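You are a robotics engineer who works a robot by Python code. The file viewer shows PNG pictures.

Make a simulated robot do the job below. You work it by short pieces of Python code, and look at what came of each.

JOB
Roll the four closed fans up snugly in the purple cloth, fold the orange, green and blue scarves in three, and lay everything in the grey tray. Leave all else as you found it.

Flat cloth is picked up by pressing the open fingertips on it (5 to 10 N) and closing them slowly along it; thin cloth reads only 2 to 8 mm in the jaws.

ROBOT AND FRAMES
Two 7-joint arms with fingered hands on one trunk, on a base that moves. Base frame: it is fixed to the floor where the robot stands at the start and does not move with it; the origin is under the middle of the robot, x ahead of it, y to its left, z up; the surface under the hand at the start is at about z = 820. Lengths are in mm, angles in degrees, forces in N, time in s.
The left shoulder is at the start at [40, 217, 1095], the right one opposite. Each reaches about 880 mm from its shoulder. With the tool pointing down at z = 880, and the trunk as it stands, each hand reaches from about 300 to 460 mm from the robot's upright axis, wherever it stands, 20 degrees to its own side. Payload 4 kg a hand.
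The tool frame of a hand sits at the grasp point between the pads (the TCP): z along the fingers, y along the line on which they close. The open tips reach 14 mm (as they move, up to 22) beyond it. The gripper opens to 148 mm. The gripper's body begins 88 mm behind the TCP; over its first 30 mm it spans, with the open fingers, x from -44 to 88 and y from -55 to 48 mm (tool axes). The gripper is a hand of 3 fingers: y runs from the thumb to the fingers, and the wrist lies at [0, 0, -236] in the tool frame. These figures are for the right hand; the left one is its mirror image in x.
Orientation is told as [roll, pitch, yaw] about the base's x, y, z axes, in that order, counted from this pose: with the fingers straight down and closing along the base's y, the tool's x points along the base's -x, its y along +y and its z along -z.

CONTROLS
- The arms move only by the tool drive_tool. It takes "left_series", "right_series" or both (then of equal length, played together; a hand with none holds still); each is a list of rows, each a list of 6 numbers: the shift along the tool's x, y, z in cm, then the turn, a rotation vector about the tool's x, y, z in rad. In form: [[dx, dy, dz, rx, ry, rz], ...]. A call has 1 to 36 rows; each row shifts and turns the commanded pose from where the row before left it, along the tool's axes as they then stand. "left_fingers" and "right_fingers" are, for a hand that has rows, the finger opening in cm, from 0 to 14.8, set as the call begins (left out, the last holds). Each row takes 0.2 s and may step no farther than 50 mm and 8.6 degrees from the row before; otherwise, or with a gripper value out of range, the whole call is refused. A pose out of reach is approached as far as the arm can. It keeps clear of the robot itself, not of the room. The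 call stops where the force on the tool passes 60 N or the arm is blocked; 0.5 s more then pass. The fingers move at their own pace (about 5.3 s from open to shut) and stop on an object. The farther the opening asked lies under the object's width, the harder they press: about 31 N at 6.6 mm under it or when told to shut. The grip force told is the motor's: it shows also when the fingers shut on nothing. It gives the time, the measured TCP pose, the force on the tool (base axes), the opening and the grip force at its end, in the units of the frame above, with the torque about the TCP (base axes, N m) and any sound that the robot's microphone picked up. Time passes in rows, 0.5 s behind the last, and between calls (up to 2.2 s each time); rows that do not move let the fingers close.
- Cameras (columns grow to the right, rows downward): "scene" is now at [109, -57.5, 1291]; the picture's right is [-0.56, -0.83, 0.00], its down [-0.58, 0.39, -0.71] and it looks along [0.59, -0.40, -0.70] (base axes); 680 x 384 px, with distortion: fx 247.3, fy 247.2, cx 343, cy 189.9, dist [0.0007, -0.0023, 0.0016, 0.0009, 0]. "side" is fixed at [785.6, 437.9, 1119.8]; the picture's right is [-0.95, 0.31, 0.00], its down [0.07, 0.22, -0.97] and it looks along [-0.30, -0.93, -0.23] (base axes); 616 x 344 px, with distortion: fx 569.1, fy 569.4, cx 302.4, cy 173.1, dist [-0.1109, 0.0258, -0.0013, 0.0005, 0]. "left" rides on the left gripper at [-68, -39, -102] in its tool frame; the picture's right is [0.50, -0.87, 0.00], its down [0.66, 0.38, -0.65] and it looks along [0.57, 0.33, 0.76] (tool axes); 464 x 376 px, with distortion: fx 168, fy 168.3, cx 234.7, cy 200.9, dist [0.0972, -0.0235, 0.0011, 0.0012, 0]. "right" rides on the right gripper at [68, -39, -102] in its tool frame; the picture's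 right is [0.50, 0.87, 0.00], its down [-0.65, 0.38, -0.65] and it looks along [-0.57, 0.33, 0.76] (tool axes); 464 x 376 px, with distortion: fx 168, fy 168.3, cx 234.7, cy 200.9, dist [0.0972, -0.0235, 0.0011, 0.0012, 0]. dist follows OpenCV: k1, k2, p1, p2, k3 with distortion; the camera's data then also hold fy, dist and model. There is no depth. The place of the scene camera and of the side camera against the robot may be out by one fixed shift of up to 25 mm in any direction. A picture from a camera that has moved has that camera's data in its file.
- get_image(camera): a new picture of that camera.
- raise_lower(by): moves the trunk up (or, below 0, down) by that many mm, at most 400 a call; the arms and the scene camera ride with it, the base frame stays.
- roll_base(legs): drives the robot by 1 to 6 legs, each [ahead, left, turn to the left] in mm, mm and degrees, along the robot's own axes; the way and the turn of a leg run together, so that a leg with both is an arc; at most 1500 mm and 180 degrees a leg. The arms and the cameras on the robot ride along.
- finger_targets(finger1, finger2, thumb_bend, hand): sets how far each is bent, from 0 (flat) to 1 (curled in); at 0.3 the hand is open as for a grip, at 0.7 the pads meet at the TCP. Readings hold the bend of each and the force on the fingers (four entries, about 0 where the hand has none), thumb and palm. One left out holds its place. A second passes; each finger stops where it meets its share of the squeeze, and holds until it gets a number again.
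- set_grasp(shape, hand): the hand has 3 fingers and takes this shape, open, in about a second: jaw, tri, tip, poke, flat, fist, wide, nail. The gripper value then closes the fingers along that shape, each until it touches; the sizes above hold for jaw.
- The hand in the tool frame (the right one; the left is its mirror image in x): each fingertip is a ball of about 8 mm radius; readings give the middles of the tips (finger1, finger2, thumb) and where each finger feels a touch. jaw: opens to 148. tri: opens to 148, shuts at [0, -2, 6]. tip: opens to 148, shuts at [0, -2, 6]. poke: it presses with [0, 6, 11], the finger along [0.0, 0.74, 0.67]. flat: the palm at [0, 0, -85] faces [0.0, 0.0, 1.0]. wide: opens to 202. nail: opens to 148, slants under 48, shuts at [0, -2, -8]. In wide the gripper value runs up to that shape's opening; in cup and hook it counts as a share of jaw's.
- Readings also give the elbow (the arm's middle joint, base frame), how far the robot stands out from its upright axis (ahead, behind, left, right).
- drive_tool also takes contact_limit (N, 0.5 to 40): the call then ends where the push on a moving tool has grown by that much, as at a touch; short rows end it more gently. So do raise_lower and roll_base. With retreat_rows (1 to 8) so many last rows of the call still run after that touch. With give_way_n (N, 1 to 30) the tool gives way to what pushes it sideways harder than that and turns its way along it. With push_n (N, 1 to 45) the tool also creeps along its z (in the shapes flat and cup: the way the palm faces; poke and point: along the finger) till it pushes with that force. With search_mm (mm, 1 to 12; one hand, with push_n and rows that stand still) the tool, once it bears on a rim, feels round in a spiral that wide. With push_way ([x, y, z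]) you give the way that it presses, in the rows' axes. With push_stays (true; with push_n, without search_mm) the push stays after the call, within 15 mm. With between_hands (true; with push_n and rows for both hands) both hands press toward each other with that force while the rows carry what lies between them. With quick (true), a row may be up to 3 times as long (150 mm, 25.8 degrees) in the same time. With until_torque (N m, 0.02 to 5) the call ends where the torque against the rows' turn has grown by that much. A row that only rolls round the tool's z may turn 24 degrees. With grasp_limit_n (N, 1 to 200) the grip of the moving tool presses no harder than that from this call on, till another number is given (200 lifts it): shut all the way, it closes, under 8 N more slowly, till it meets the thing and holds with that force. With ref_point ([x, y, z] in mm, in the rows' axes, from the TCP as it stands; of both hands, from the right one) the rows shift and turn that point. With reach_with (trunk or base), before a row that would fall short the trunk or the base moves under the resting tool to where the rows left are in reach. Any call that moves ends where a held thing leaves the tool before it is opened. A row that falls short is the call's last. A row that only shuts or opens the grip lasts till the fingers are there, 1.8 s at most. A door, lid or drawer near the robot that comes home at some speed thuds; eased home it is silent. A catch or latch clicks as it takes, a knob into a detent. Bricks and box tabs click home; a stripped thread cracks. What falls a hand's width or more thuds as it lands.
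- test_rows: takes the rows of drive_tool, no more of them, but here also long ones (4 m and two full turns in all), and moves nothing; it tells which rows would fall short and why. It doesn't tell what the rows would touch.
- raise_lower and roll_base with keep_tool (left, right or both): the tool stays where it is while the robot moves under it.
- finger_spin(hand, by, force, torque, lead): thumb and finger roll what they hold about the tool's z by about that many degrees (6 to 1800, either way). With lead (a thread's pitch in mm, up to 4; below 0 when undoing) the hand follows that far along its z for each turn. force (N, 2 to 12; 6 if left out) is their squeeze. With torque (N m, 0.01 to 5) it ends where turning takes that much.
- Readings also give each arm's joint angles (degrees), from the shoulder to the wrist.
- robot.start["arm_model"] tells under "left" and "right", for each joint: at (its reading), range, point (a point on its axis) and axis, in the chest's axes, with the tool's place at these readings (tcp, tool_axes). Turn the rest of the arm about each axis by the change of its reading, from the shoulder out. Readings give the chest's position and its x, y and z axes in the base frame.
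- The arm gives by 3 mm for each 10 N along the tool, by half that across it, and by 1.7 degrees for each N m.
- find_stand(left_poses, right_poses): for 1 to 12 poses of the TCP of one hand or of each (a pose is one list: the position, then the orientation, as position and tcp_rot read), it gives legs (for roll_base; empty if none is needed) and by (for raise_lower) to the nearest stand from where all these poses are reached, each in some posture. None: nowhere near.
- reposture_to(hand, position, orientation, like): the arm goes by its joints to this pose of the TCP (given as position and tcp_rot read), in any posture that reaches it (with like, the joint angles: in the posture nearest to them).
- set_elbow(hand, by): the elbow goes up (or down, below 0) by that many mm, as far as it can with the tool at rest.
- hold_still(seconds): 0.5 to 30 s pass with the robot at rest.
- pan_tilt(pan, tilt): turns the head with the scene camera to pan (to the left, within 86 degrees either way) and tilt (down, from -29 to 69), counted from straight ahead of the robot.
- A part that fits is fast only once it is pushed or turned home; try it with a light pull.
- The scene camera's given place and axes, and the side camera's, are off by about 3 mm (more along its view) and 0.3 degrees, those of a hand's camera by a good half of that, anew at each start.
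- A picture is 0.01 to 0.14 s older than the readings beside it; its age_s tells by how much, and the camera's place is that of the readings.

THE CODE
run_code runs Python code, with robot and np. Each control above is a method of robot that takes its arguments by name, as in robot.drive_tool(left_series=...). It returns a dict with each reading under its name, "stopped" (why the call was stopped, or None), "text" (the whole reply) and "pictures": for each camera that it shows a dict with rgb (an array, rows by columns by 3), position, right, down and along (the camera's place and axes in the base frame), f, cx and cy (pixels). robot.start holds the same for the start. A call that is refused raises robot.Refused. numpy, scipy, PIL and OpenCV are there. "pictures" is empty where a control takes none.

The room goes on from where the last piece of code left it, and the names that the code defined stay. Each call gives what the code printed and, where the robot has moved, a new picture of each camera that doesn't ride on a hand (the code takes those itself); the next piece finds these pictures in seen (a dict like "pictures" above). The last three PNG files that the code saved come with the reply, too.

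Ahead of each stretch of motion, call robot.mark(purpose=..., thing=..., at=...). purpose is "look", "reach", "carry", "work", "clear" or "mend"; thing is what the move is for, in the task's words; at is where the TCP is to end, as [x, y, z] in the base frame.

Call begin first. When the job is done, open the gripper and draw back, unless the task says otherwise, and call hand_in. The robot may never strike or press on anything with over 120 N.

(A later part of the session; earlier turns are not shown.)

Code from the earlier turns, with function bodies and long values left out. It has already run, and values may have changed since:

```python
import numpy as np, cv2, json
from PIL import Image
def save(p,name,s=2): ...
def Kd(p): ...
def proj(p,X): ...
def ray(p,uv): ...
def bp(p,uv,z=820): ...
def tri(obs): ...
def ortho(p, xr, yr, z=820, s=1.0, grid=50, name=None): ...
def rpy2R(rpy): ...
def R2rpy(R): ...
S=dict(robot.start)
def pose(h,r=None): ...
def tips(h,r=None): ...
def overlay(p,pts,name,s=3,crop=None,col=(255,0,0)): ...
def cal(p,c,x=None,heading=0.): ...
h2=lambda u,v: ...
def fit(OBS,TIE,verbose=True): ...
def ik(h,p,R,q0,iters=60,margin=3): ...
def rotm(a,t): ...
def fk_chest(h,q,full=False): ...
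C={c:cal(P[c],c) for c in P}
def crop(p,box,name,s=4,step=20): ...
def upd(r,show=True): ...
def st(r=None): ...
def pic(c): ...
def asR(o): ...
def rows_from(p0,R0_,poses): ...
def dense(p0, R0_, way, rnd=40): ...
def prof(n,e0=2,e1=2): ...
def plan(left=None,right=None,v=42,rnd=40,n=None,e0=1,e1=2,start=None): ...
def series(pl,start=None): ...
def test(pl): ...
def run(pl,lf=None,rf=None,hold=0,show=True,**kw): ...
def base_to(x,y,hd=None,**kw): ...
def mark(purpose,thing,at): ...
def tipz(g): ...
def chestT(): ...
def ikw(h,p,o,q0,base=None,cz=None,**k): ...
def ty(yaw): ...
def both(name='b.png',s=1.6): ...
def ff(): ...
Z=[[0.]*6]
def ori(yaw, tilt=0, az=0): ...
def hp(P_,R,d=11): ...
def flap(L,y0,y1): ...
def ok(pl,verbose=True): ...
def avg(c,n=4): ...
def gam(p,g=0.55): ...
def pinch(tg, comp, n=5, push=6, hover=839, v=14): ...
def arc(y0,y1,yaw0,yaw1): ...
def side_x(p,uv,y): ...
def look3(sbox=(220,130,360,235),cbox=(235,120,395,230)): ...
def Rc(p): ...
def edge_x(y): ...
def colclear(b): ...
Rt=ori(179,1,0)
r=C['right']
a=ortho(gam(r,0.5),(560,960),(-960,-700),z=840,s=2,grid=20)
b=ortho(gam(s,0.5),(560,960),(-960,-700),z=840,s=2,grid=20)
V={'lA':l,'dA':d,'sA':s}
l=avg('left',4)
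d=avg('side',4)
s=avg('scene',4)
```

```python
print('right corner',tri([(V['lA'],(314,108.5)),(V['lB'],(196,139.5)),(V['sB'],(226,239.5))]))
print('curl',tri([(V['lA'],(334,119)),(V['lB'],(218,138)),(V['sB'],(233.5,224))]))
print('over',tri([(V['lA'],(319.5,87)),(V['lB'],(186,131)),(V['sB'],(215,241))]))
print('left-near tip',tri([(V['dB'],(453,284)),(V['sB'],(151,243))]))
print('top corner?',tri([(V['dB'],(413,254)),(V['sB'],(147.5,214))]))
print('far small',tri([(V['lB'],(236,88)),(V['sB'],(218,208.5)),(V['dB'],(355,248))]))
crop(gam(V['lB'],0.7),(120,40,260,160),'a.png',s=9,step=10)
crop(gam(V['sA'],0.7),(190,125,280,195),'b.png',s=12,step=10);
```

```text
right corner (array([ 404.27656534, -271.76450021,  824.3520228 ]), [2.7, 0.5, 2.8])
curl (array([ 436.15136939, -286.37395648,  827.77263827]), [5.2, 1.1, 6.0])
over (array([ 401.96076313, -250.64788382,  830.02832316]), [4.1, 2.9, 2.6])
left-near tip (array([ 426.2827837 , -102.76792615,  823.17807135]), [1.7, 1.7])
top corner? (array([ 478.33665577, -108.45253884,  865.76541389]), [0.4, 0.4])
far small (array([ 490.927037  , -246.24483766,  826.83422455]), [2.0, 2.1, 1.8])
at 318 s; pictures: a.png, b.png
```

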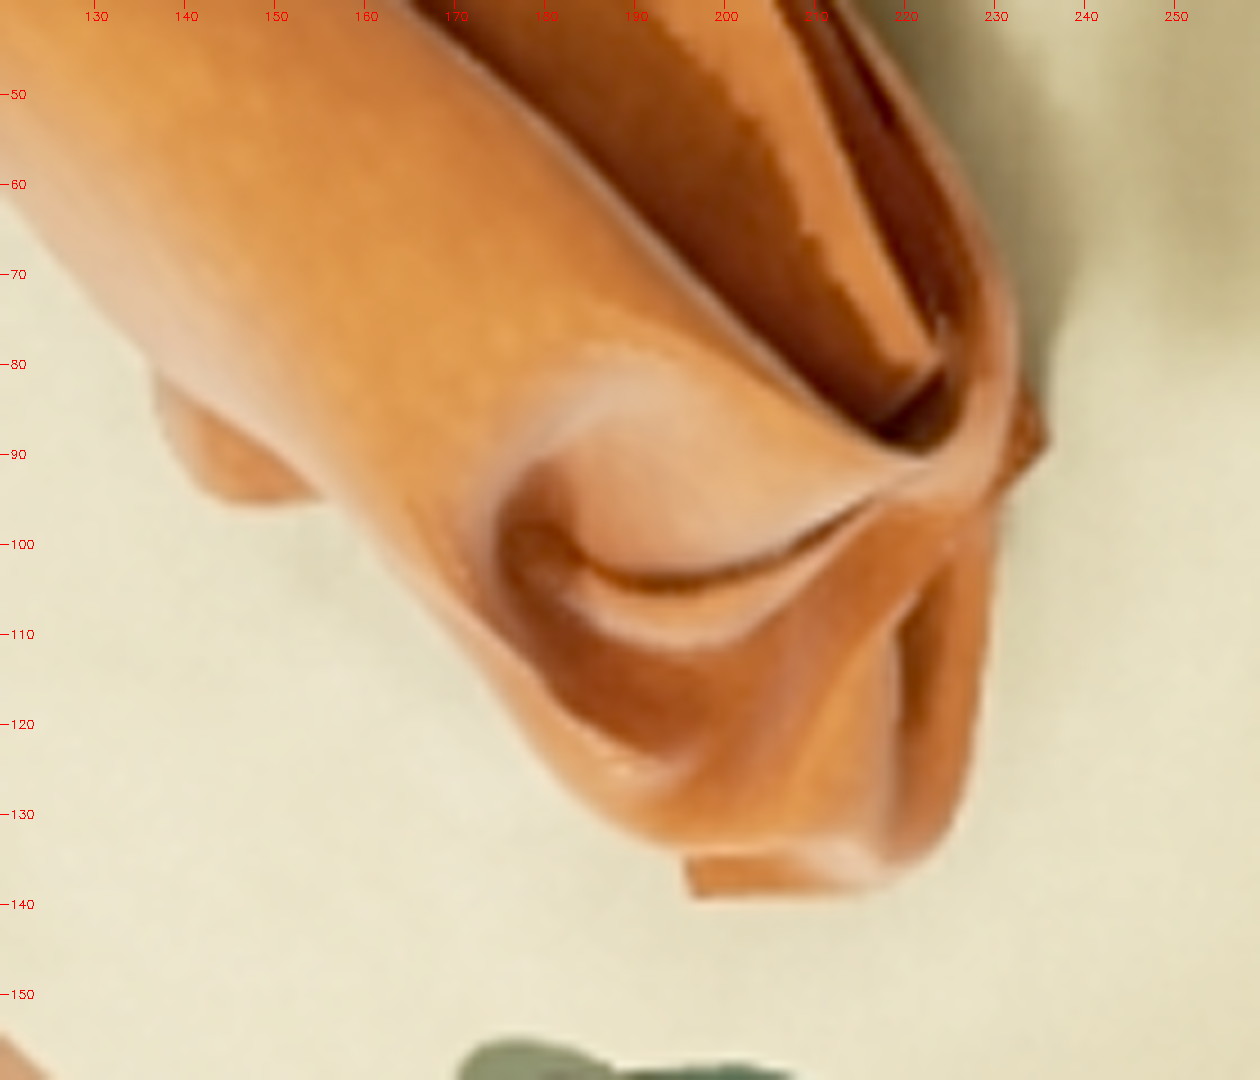

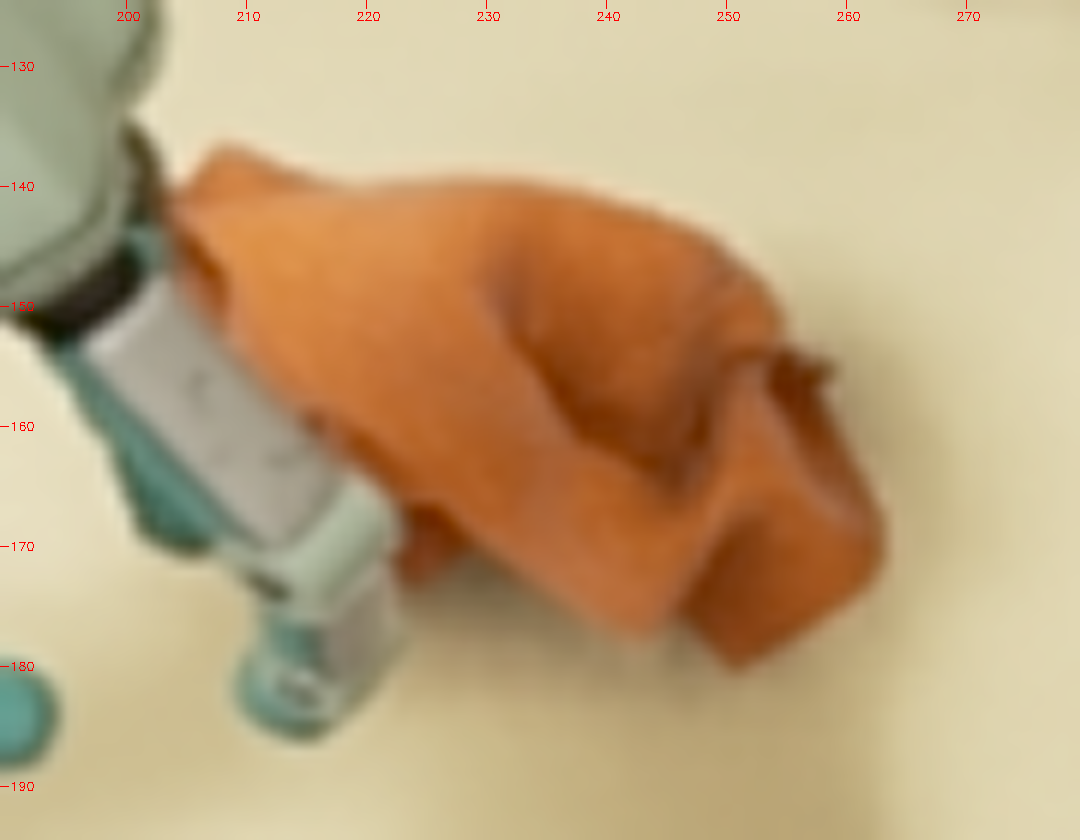

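```python
mark('reach','orange scarf',[415,-274,836])
pl=plan(left=[([420,-282,925],ori(110)),([415,-277,880],ori(115))],right=[([480,-720,1000],ori(120))],v=42)
if ok(pl):
    run(pl,lf=30,rf=50)
    l=avg('left',4); V['lC']=l
    crop(gam(l,0.7),(150,80,330,260),'a.png',s=6,step=10)
    ortho(gam(l,0.7),(360,500),(-340,-200),z=826,s=6,grid=20,name='b.png')
    print(tips('left'))
```

```text
t 320.8 stopped: None base [17.0, -484.8, -1.4] chest [22.7, -483.7, 1184.4]
  left [414.5, -276.0, 879.4] [-0.1, 0.0, 115.1] F [0.0, -0.2, 0.3] gap 29.7 g 0.0 q [104, 45, -124, 126, -118, 77, 84]
  right [479.3, -719.8, 999.8] [0.0, 0.2, 119.9] F [0.8, -0.5, 0.2] gap 50.8 g 0.1 q [113, 44, -113, 110, -105, 94, 2]
   err left [-0.5  1.  -0.6] 0.1 rows 8
   err right [-0.7  0.2 -0.2] 0.2 rows 8
[[ 395.93127633 -262.50223136  873.38063599]
 [ 411.33594172 -298.68429711  872.4781939 ]
 [ 435.23380472 -266.72928749  874.53962642]]
at 321 s; pictures: scene, side, a.png, b.png
```

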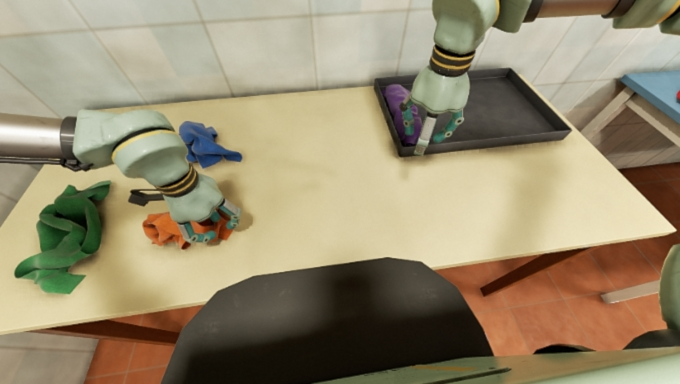

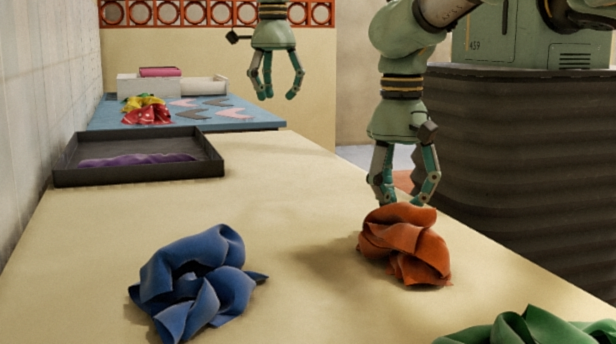

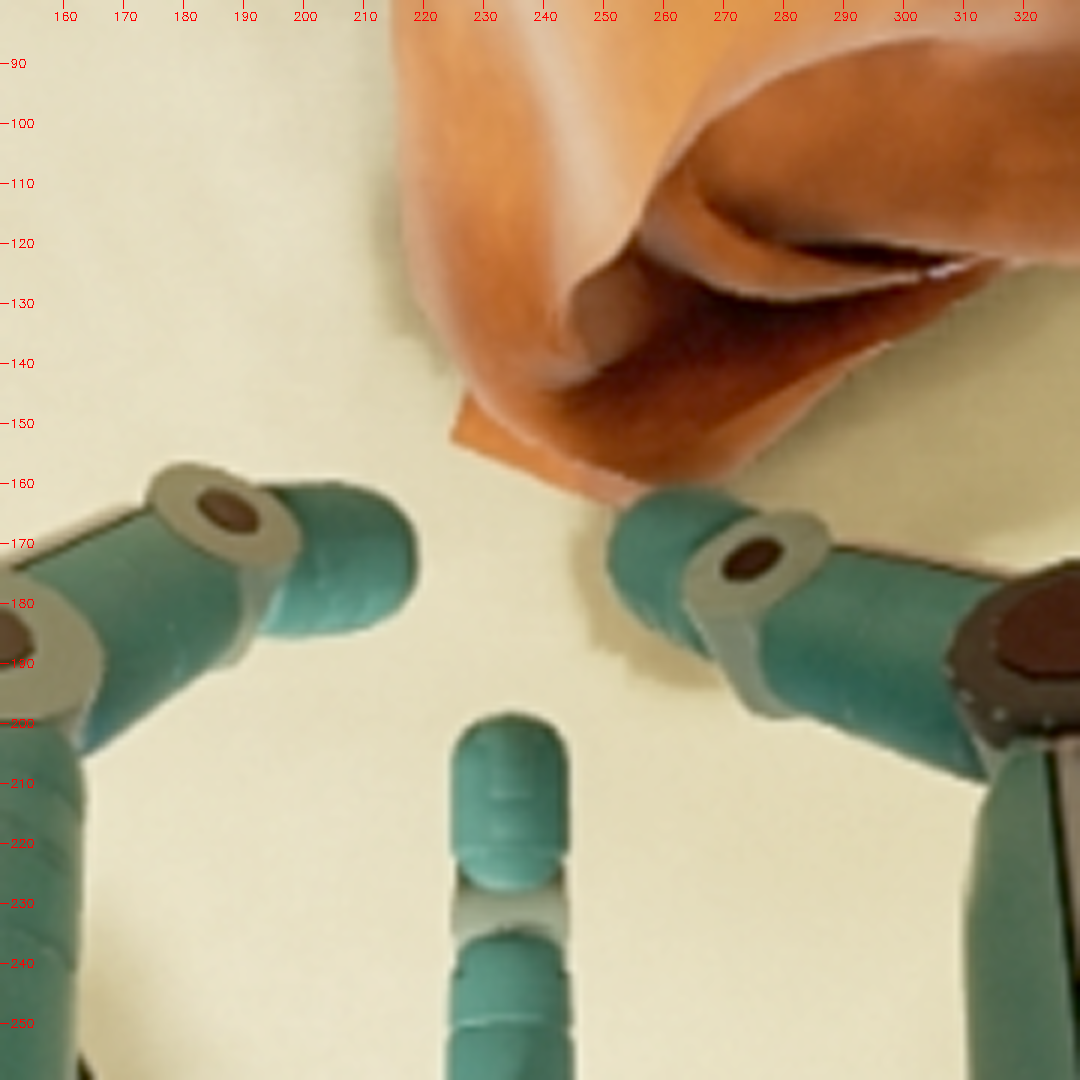

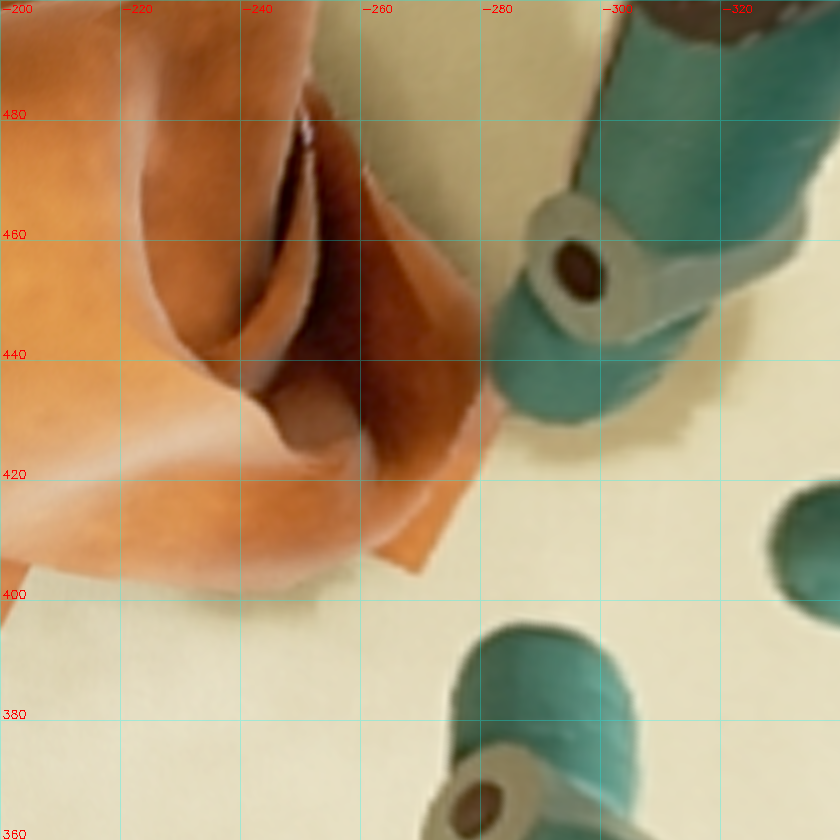

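```python
pinch({'left':((417,-274),ori(115))},{'left':(0,0)},n=5,push=6,hover=840)
mark('work','orange scarf',[420,-300,900])
run(plan(left=[([420,-300,900],ori(115))],v=20))
l=avg('left',3)
crop(gam(l,0.7),(120,40,360,280),'a.png',s=4,step=20)
crop(gam(avg('side',2),0.7),(320,130,470,300),'c.png',s=6,step=10);
```

```text
press {'left': (835.7, [0.4, 0.3, 2.9])}
t 327.2 stopped: None base [17.0, -484.9, -1.4] chest [22.4, -484.2, 1184.2]
  left [418.1, -274.8, 835.8] [-0.3, 0.1, 115.1] F [1.0, -1.3, 7.5] gap 0.0 g 30.1 q [99, 44, -126, 123, -122, 73, 87]
  right [479.5, -720.5, 999.4] [0.0, 0.2, 119.9] F [0.6, -0.4, 0.3] gap 50.8 g 0.1 q [113, 44, -113, 110, -105, 94, 2]
t 328.8 stopped: None base [17.0, -484.9, -1.4] chest [22.8, -483.8, 1184.1]
  left [419.7, -299.0, 897.1] [0.2, -0.2, 114.6] F [0.4, 0.2, -0.5] gap 1.4 g 2.9 q [105, 42, -121, 125, -115, 79, 84]
  right [479.7, -720.1, 999.4] [0.0, 0.2, 119.9] F [0.7, -0.7, 0.3] gap 50.8 g 0.1 q [113, 44, -113, 110, -105, 94, 2]
   err left [-0.3  1.  -2.9] 0.5 rows 5
at 329 s; pictures: scene, side, a.png, c.png
```

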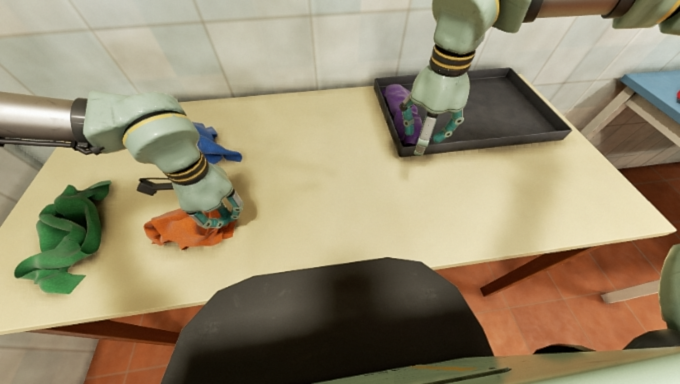

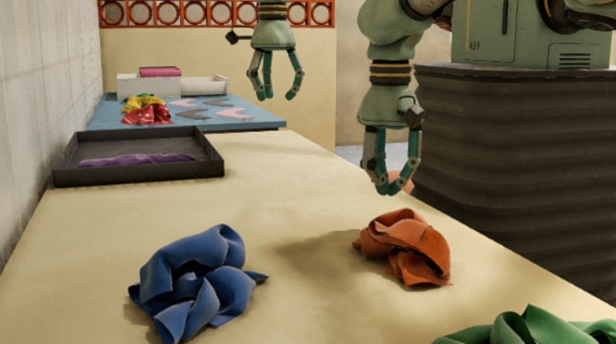

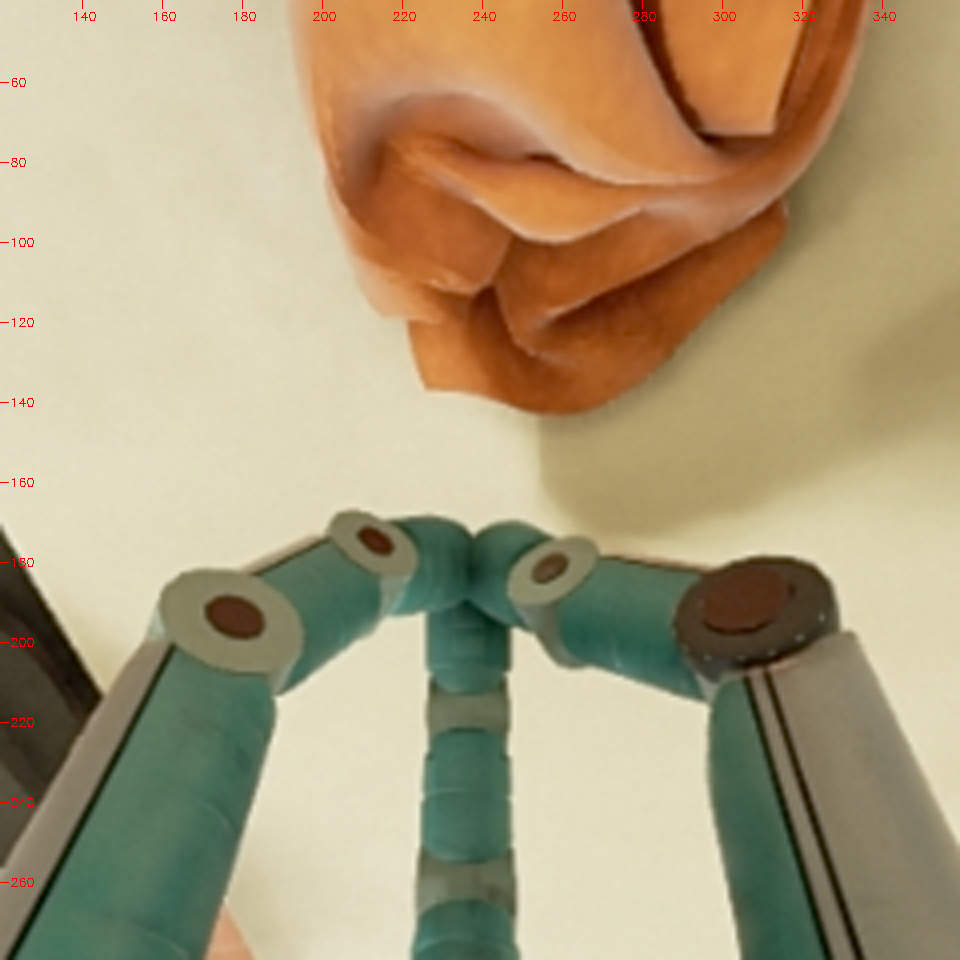

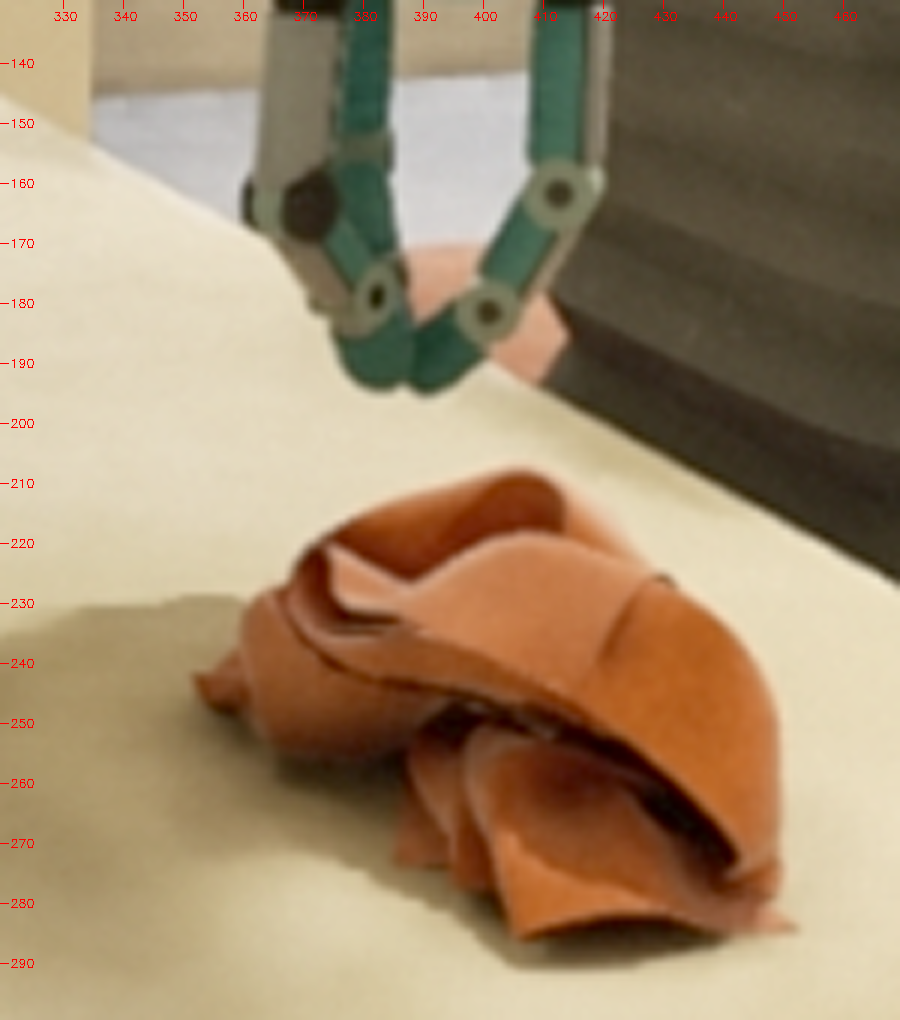

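```python
l=avg('left',4); s=avg('scene',3); V['lD']=l; V['sD']=s; V['dD']=C['side']
ortho(gam(l,0.7),(370,530),(-330,-170),z=825,s=6,grid=20,name='b.png')
crop(gam(s,0.7),(130,180,270,270),'a.png',s=8,step=10);
```

```text
at 329 s; pictures: b.png, a.png
```

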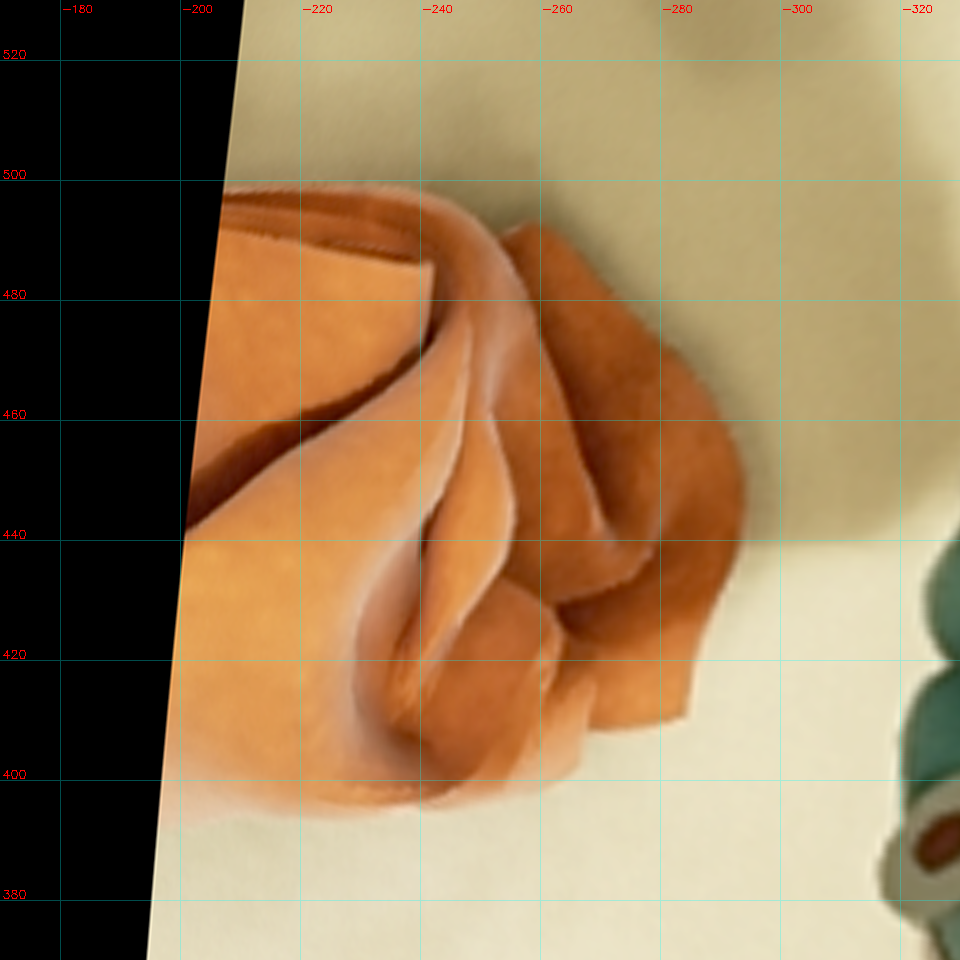

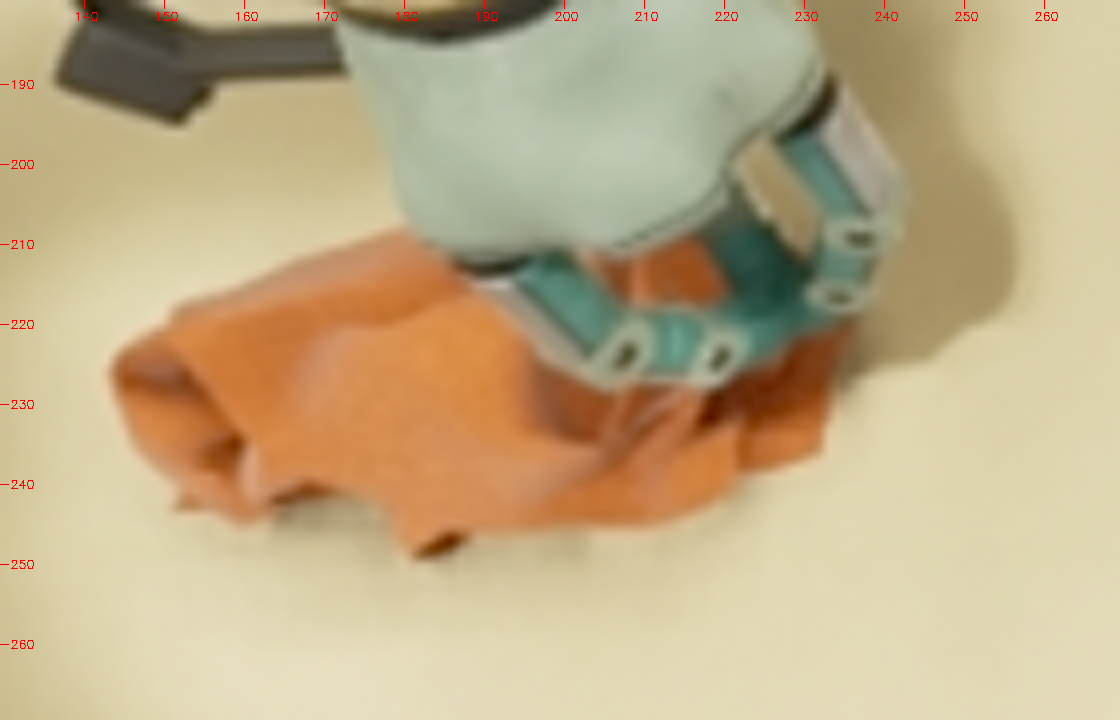

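```python
mark('mend','orange scarf',[439,-284,836])
R120=ori(120)
run(plan(left=[([439,-290,868],R120)],n=5),lf=38,show=False)
run(plan(left=[([439,-285,850],R120),([439,-284,840],R120)],v=12,rnd=5),show=False)
upd(robot.drive_tool(left_series=Z*4,push_n=7))
l=avg('left',3)
crop(gam(l,0.7),(120,60,360,280),'a.png',s=4,step=20)
upd(robot.drive_tool(left_series=Z*8,left_fingers=0,push_n=7,grasp_limit_n=30))
print(S['left_fingertips'],S['left_touch'],S['left_finger forces'])
l=avg('left',3)
crop(gam(l,0.7),(120,60,360,280),'b.png',s=4,step=20);
```

```text
t 332.9 stopped: None base [17.0, -484.8, -1.4] chest [21.7, -484.1, 1182.9]
  left [439.0, -284.7, 835.2] [-0.3, 0.1, 120.2] F [-0.7, 1.0, 9.1] gap 39.1 g 0.1 q [98, 42, -124, 118, -120, 73, 89]
  right [479.0, -720.4, 999.7] [-0.1, 0.2, 119.9] F [0.6, -0.6, 0.0] gap 50.8 g 0.0 q [113, 44, -113, 110, -105, 94, 2]
t 336.6 stopped: None base [17.0, -484.8, -1.4] chest [22.4, -483.9, 1182.8]
  left [439.9, -284.9, 835.8] [-0.4, 0.2, 120.1] F [0.2, 0.8, 6.1] gap 4.0 g 29.9 q [98, 42, -124, 119, -120, 73, 89]
  right [479.5, -720.2, 999.4] [0.0, 0.2, 119.9] F [0.0, -0.5, 0.0] gap 50.8 g 0.0 q [113, 44, -113, 110, -105, 94, 2]
[[-8.1, 2.7, 5.3], [5.7, 3.8, 6.6], [0.4, -10.7, 4.2]] [None, [4.5, 4.3, 15.6], None] [0.1, 0.8, 0.0, 0.0, 0.0, 0.0]
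at 337 s; pictures: scene, side, a.png, b.png
```

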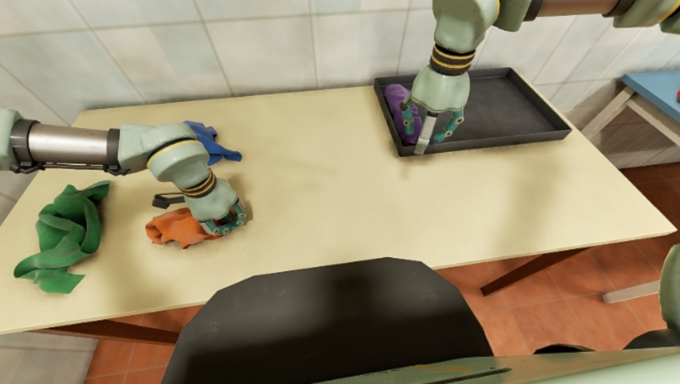

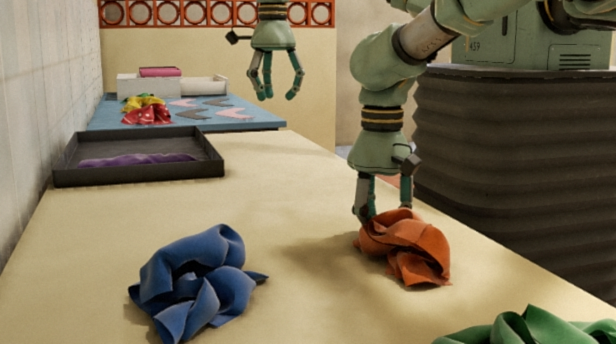

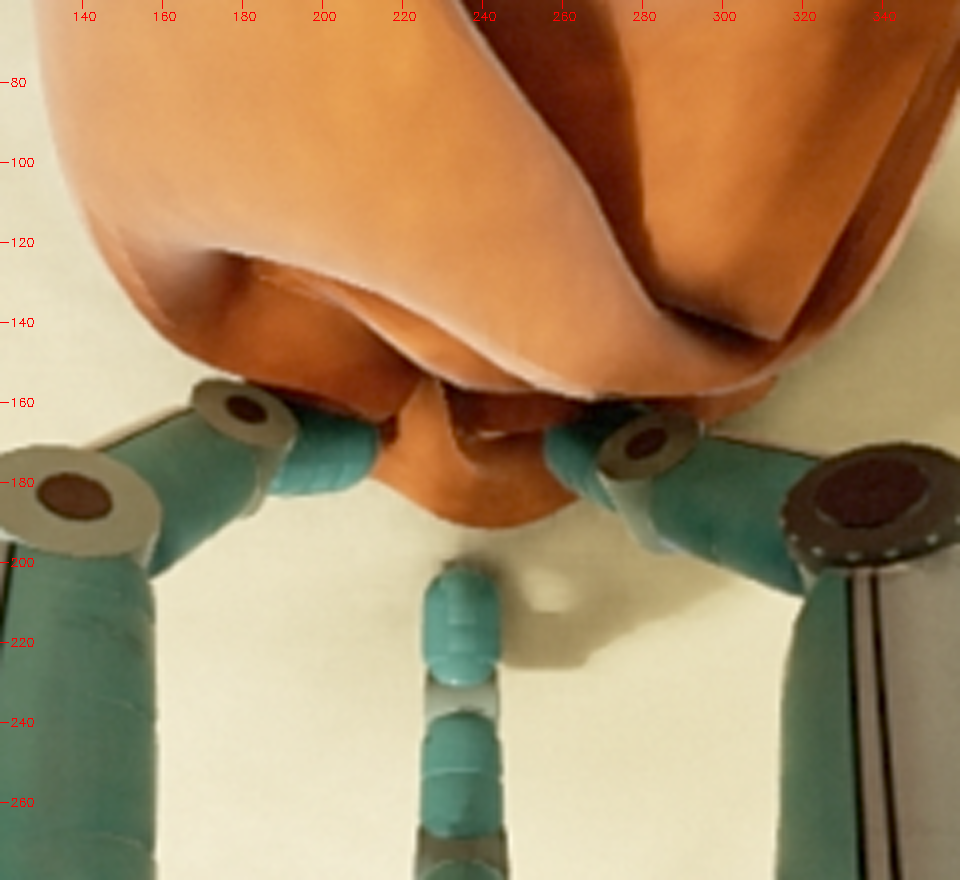

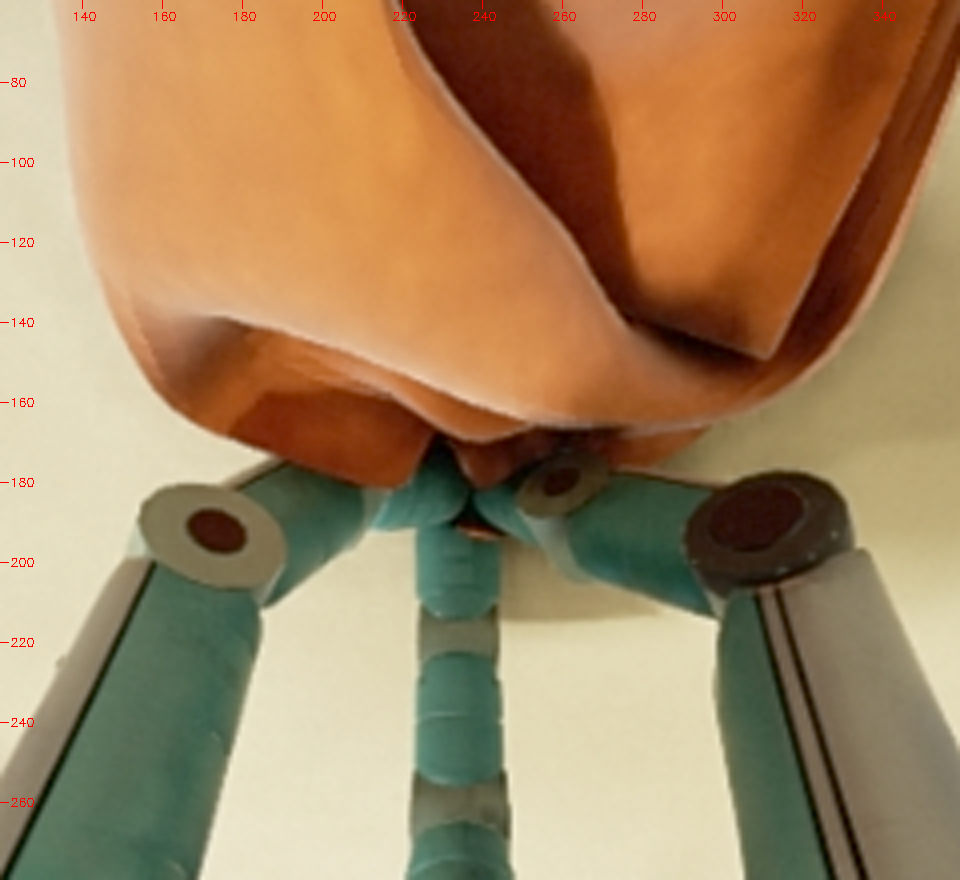

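```python
mark('work','orange scarf',[480,-380,1330])
run(plan(left=[([445,-305,920],R120)],v=30,e1=1))
if S['left_gripper_force']>20:
    for tl in (0,15,30,45):
        pl=plan(left=[([470,-350,1080],ori(115,tl/2,-20)),([490,-380,1330],ori(110,tl,-20))],v=42)
        if ok(pl):
            print('tilt',tl); run(pl,hold=3); break
    both('a.png')
```

```text
t 338.0 stopped: None base [17.0, -484.9, -1.4] chest [22.9, -483.9, 1182.7]
  left [444.5, -304.2, 917.3] [0.5, 0.2, 119.6] F [0.0, 0.2, -0.2] gap 3.8 g 30.1 q [107, 41, -118, 120, -110, 81, 83]
  right [479.7, -720.2, 999.4] [0.0, 0.2, 119.9] F [0.0, -0.4, 0.2] gap 50.8 g 0.1 q [113, 44, -113, 110, -105, 94, 2]
   err left [-0.5  0.8 -2.7] 0.7 rows 4
tilt 0
t 342.6 stopped: None base [17.0, -484.9, -1.4] chest [22.7, -484.5, 1181.9]
  left [489.9, -381.0, 1329.3] [0.0, -0.2, 110.3] F [0.2, 0.0, -0.1] gap 3.8 g 29.9 q [145, 14, -118, 63, -88, 134, 15]
  right [479.6, -720.7, 999.2] [0.0, 0.2, 119.9] F [0.4, -0.2, 0.1] gap 50.8 g 0.0 q [114, 44, -113, 110, -105, 94, 2]
   err left [-0.1 -1.  -0.7] 0.4 rows 15
at 343 s; pictures: scene, side, a.png
```

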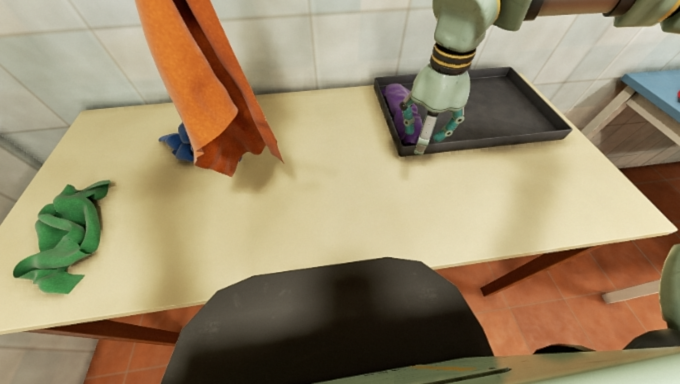

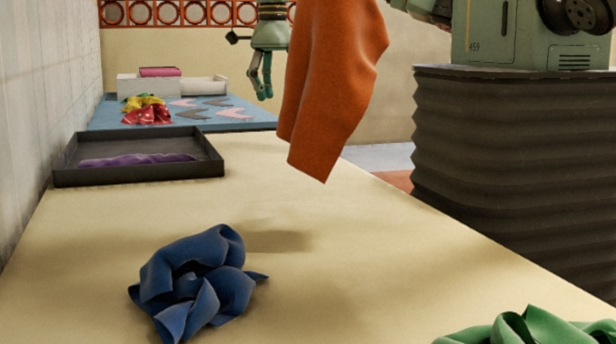

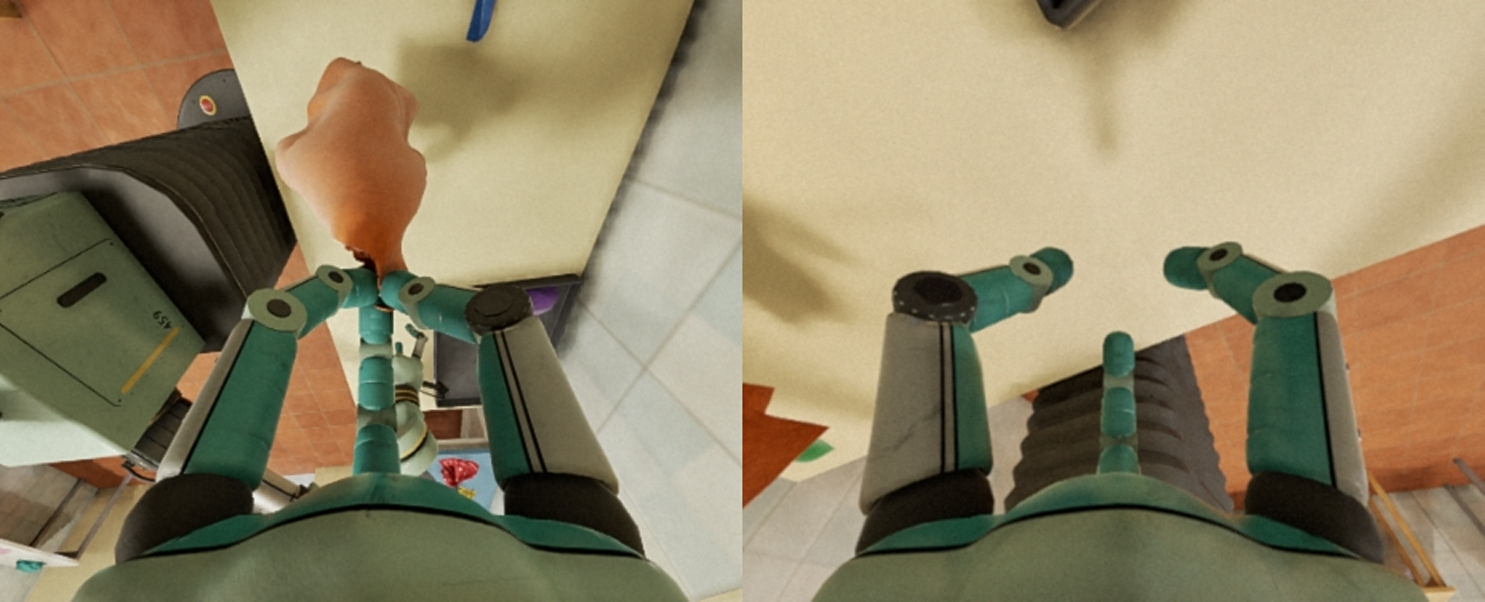

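```python
s=avg('scene',4); d=avg('side',4); r=avg('right',4); l=avg('left',3)
V={'s':s,'d':d,'r':r,'l':l}
crop(gam(s,0.7),(120,0,320,200),'a.png',s=5,step=10)
crop(gam(d,0.6),(250,0,420,200),'b.png',s=5,step=10)
crop(gam(r,0.6),(0,200,120,376),'c.png',s=5,step=10);
```

```text
at 347 s; pictures: a.png, b.png, c.png
```

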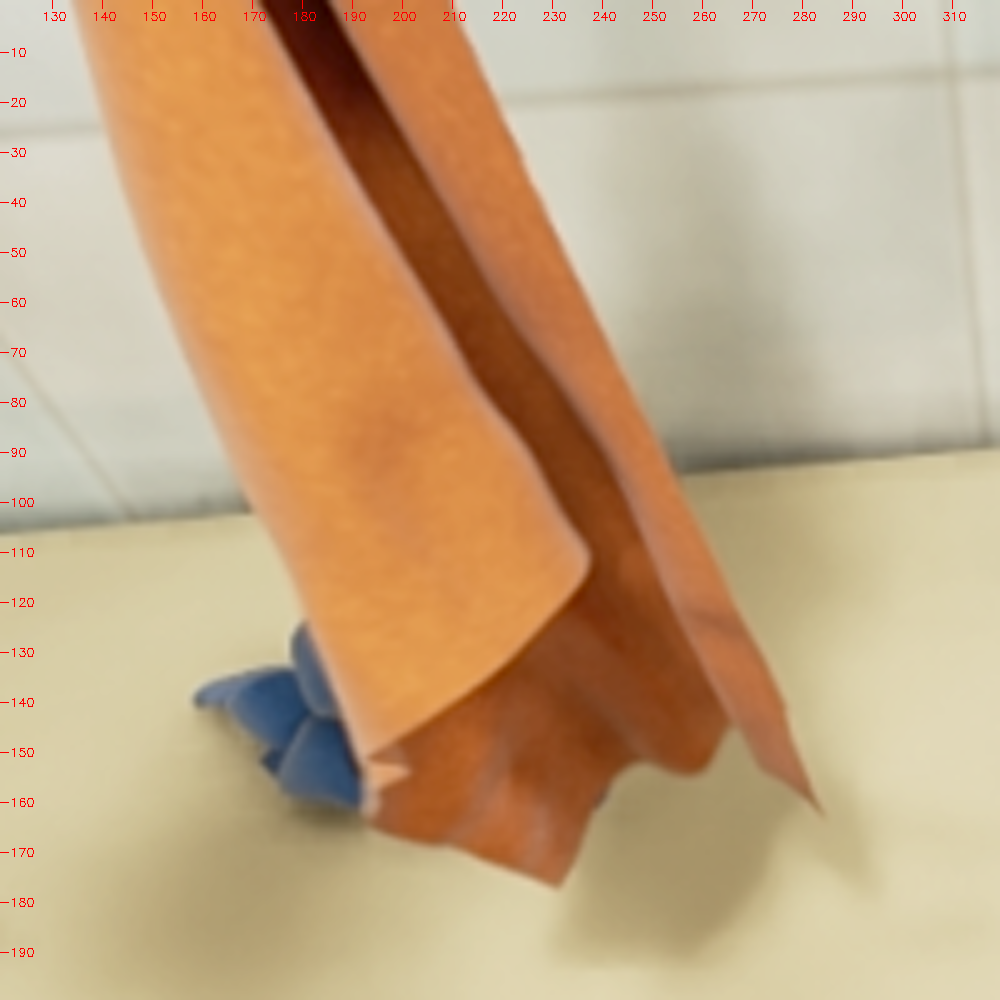

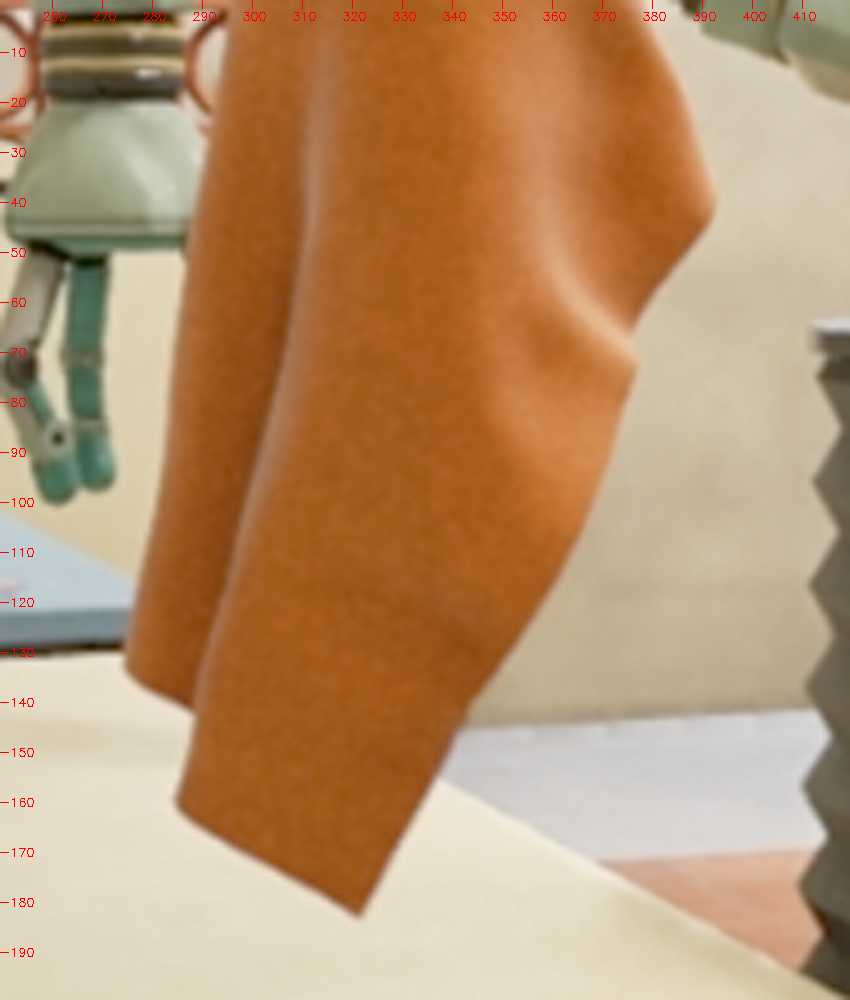

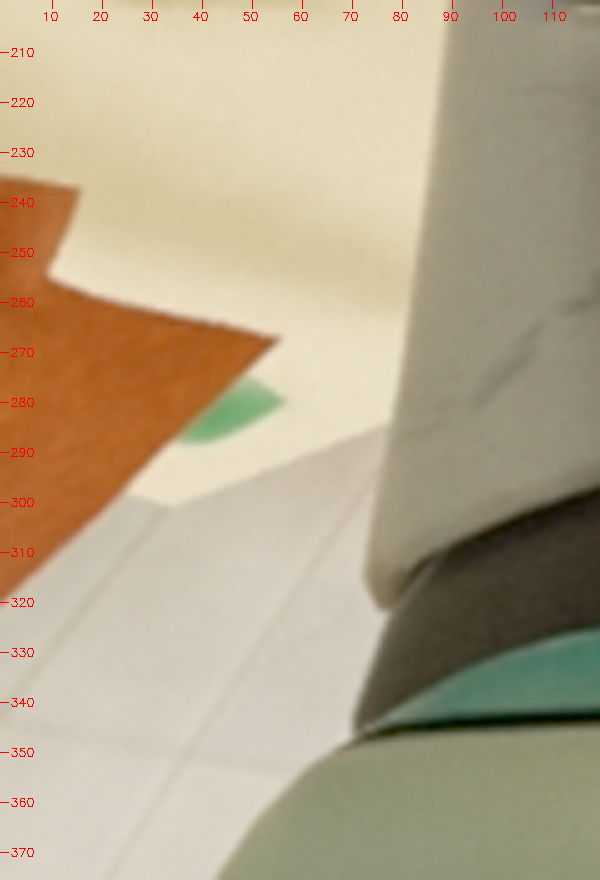

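```python
H=pose('left')[0]+[0,0,-10]
def T(name,obs):
    X,e=tri(obs);print(name,X.round(),e,'dist from hold',round(np.linalg.norm(X-H)))
    return X
T('D sd',[(s,(231,177)),(d,(321.5,183))])
T('D sr',[(s,(231,177)),(r,(55.5,267.5))])
T('D sr2',[(s,(231,177)),(r,(15.5,237.5))])
T('C sr',[(s,(284,163)),(r,(15.5,237.5))])
T('C sr2',[(s,(284,163)),(r,(55.5,267.5))])
T('fold',[(s,(237,111)),(d,(393,40))])
T('fold2',[(s,(192,150)),(d,(377,72))])
T('fold2b',[(s,(192,150)),(d,(393,40))])
T('f3',[(s,(258,154)),(d,(274.5,133))])
T('f4',[(s,(195,165)),(d,(285,160))])
T('f5',[(s,(195,165)),(d,(365,103))])
crop(gam(l,0.7),(160,20,290,190),'a.png',s=6,step=10);
```

```text
D sd [ 520. -304.  906.] [0.6, 0.6] dist from hold 422
D sr [ 459. -336.  952.] [16.8, 16.8] dist from hold 372
D sr2 [ 517. -304.  906.] [1.5, 1.5] dist from hold 422
C sr [ 516. -426.  948.] [11.4, 11.4] dist from hold 375
C sr2 [ 472. -437.  978.] [1.7, 1.7] dist from hold 346
fold [ 391. -401. 1129.] [32.3, 32.3] dist from hold 215
fold2 [ 441. -307. 1064.] [5.0, 5.0] dist from hold 270
fold2b [ 400. -336. 1107.] [1.2, 1.2] dist from hold 235
f3 [ 554. -380.  956.] [17.9, 17.9] dist from hold 369
f4 [ 570. -239.  941.] [26.5, 26.5] dist from hold 412
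f5 [ 461. -289. 1019.] [1.6, 1.6] dist from hold 316
at 347 s; pictures: a.png
```

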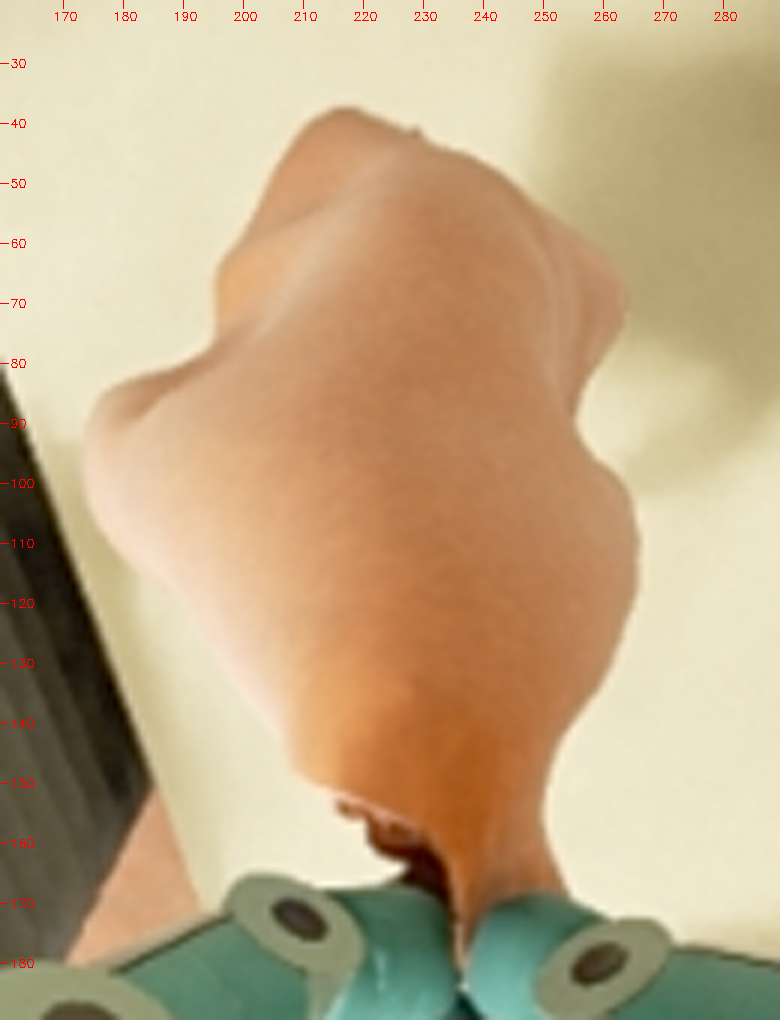

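```python
for z in (1160,1130,1100,1070,1040):
    X=bp(s,(237,111),z);print(X.round(),round(np.linalg.norm(X-H)))
mark('reach','orange scarf',[450,-540,1060])
Rh=ori(90,70,90)
pl=plan(right=[([445,-545,1060],Rh)],v=42)
if ok(pl):
    run(pl,rf=60)
    r=avg('right',4); s=avg('scene',3); d=avg('side',3); V.update(r2=r,s2=s,d2=d)
    save(gam(r,0.6),'a.png',s=3)
```

```text
[ 401. -414. 1160.] 186
[ 443. -400. 1130.] 196
[ 485. -387. 1100.] 219
[ 527. -373. 1070.] 252
[ 570. -359. 1040.] 291
t 350.5 stopped: None base [17.0, -484.8, -1.4] chest [22.5, -484.8, 1182.5]
  left [490.1, -381.2, 1329.3] [0.0, -0.2, 110.3] F [0.0, -0.4, -0.2] gap 3.8 g 29.7 q [145, 14, -118, 63, -88, 134, 15]
  right [444.7, -544.4, 1060.9] [-0.5, -70.1, 90.5] F [0.2, -1.6, 1.2] gap 60.7 g 0.0 q [77, 55, -81, 117, -56, 43, 22]
   err right [-0.3  0.6  0.9] 0.2 rows 12
at 351 s; pictures: scene, side, a.png
```

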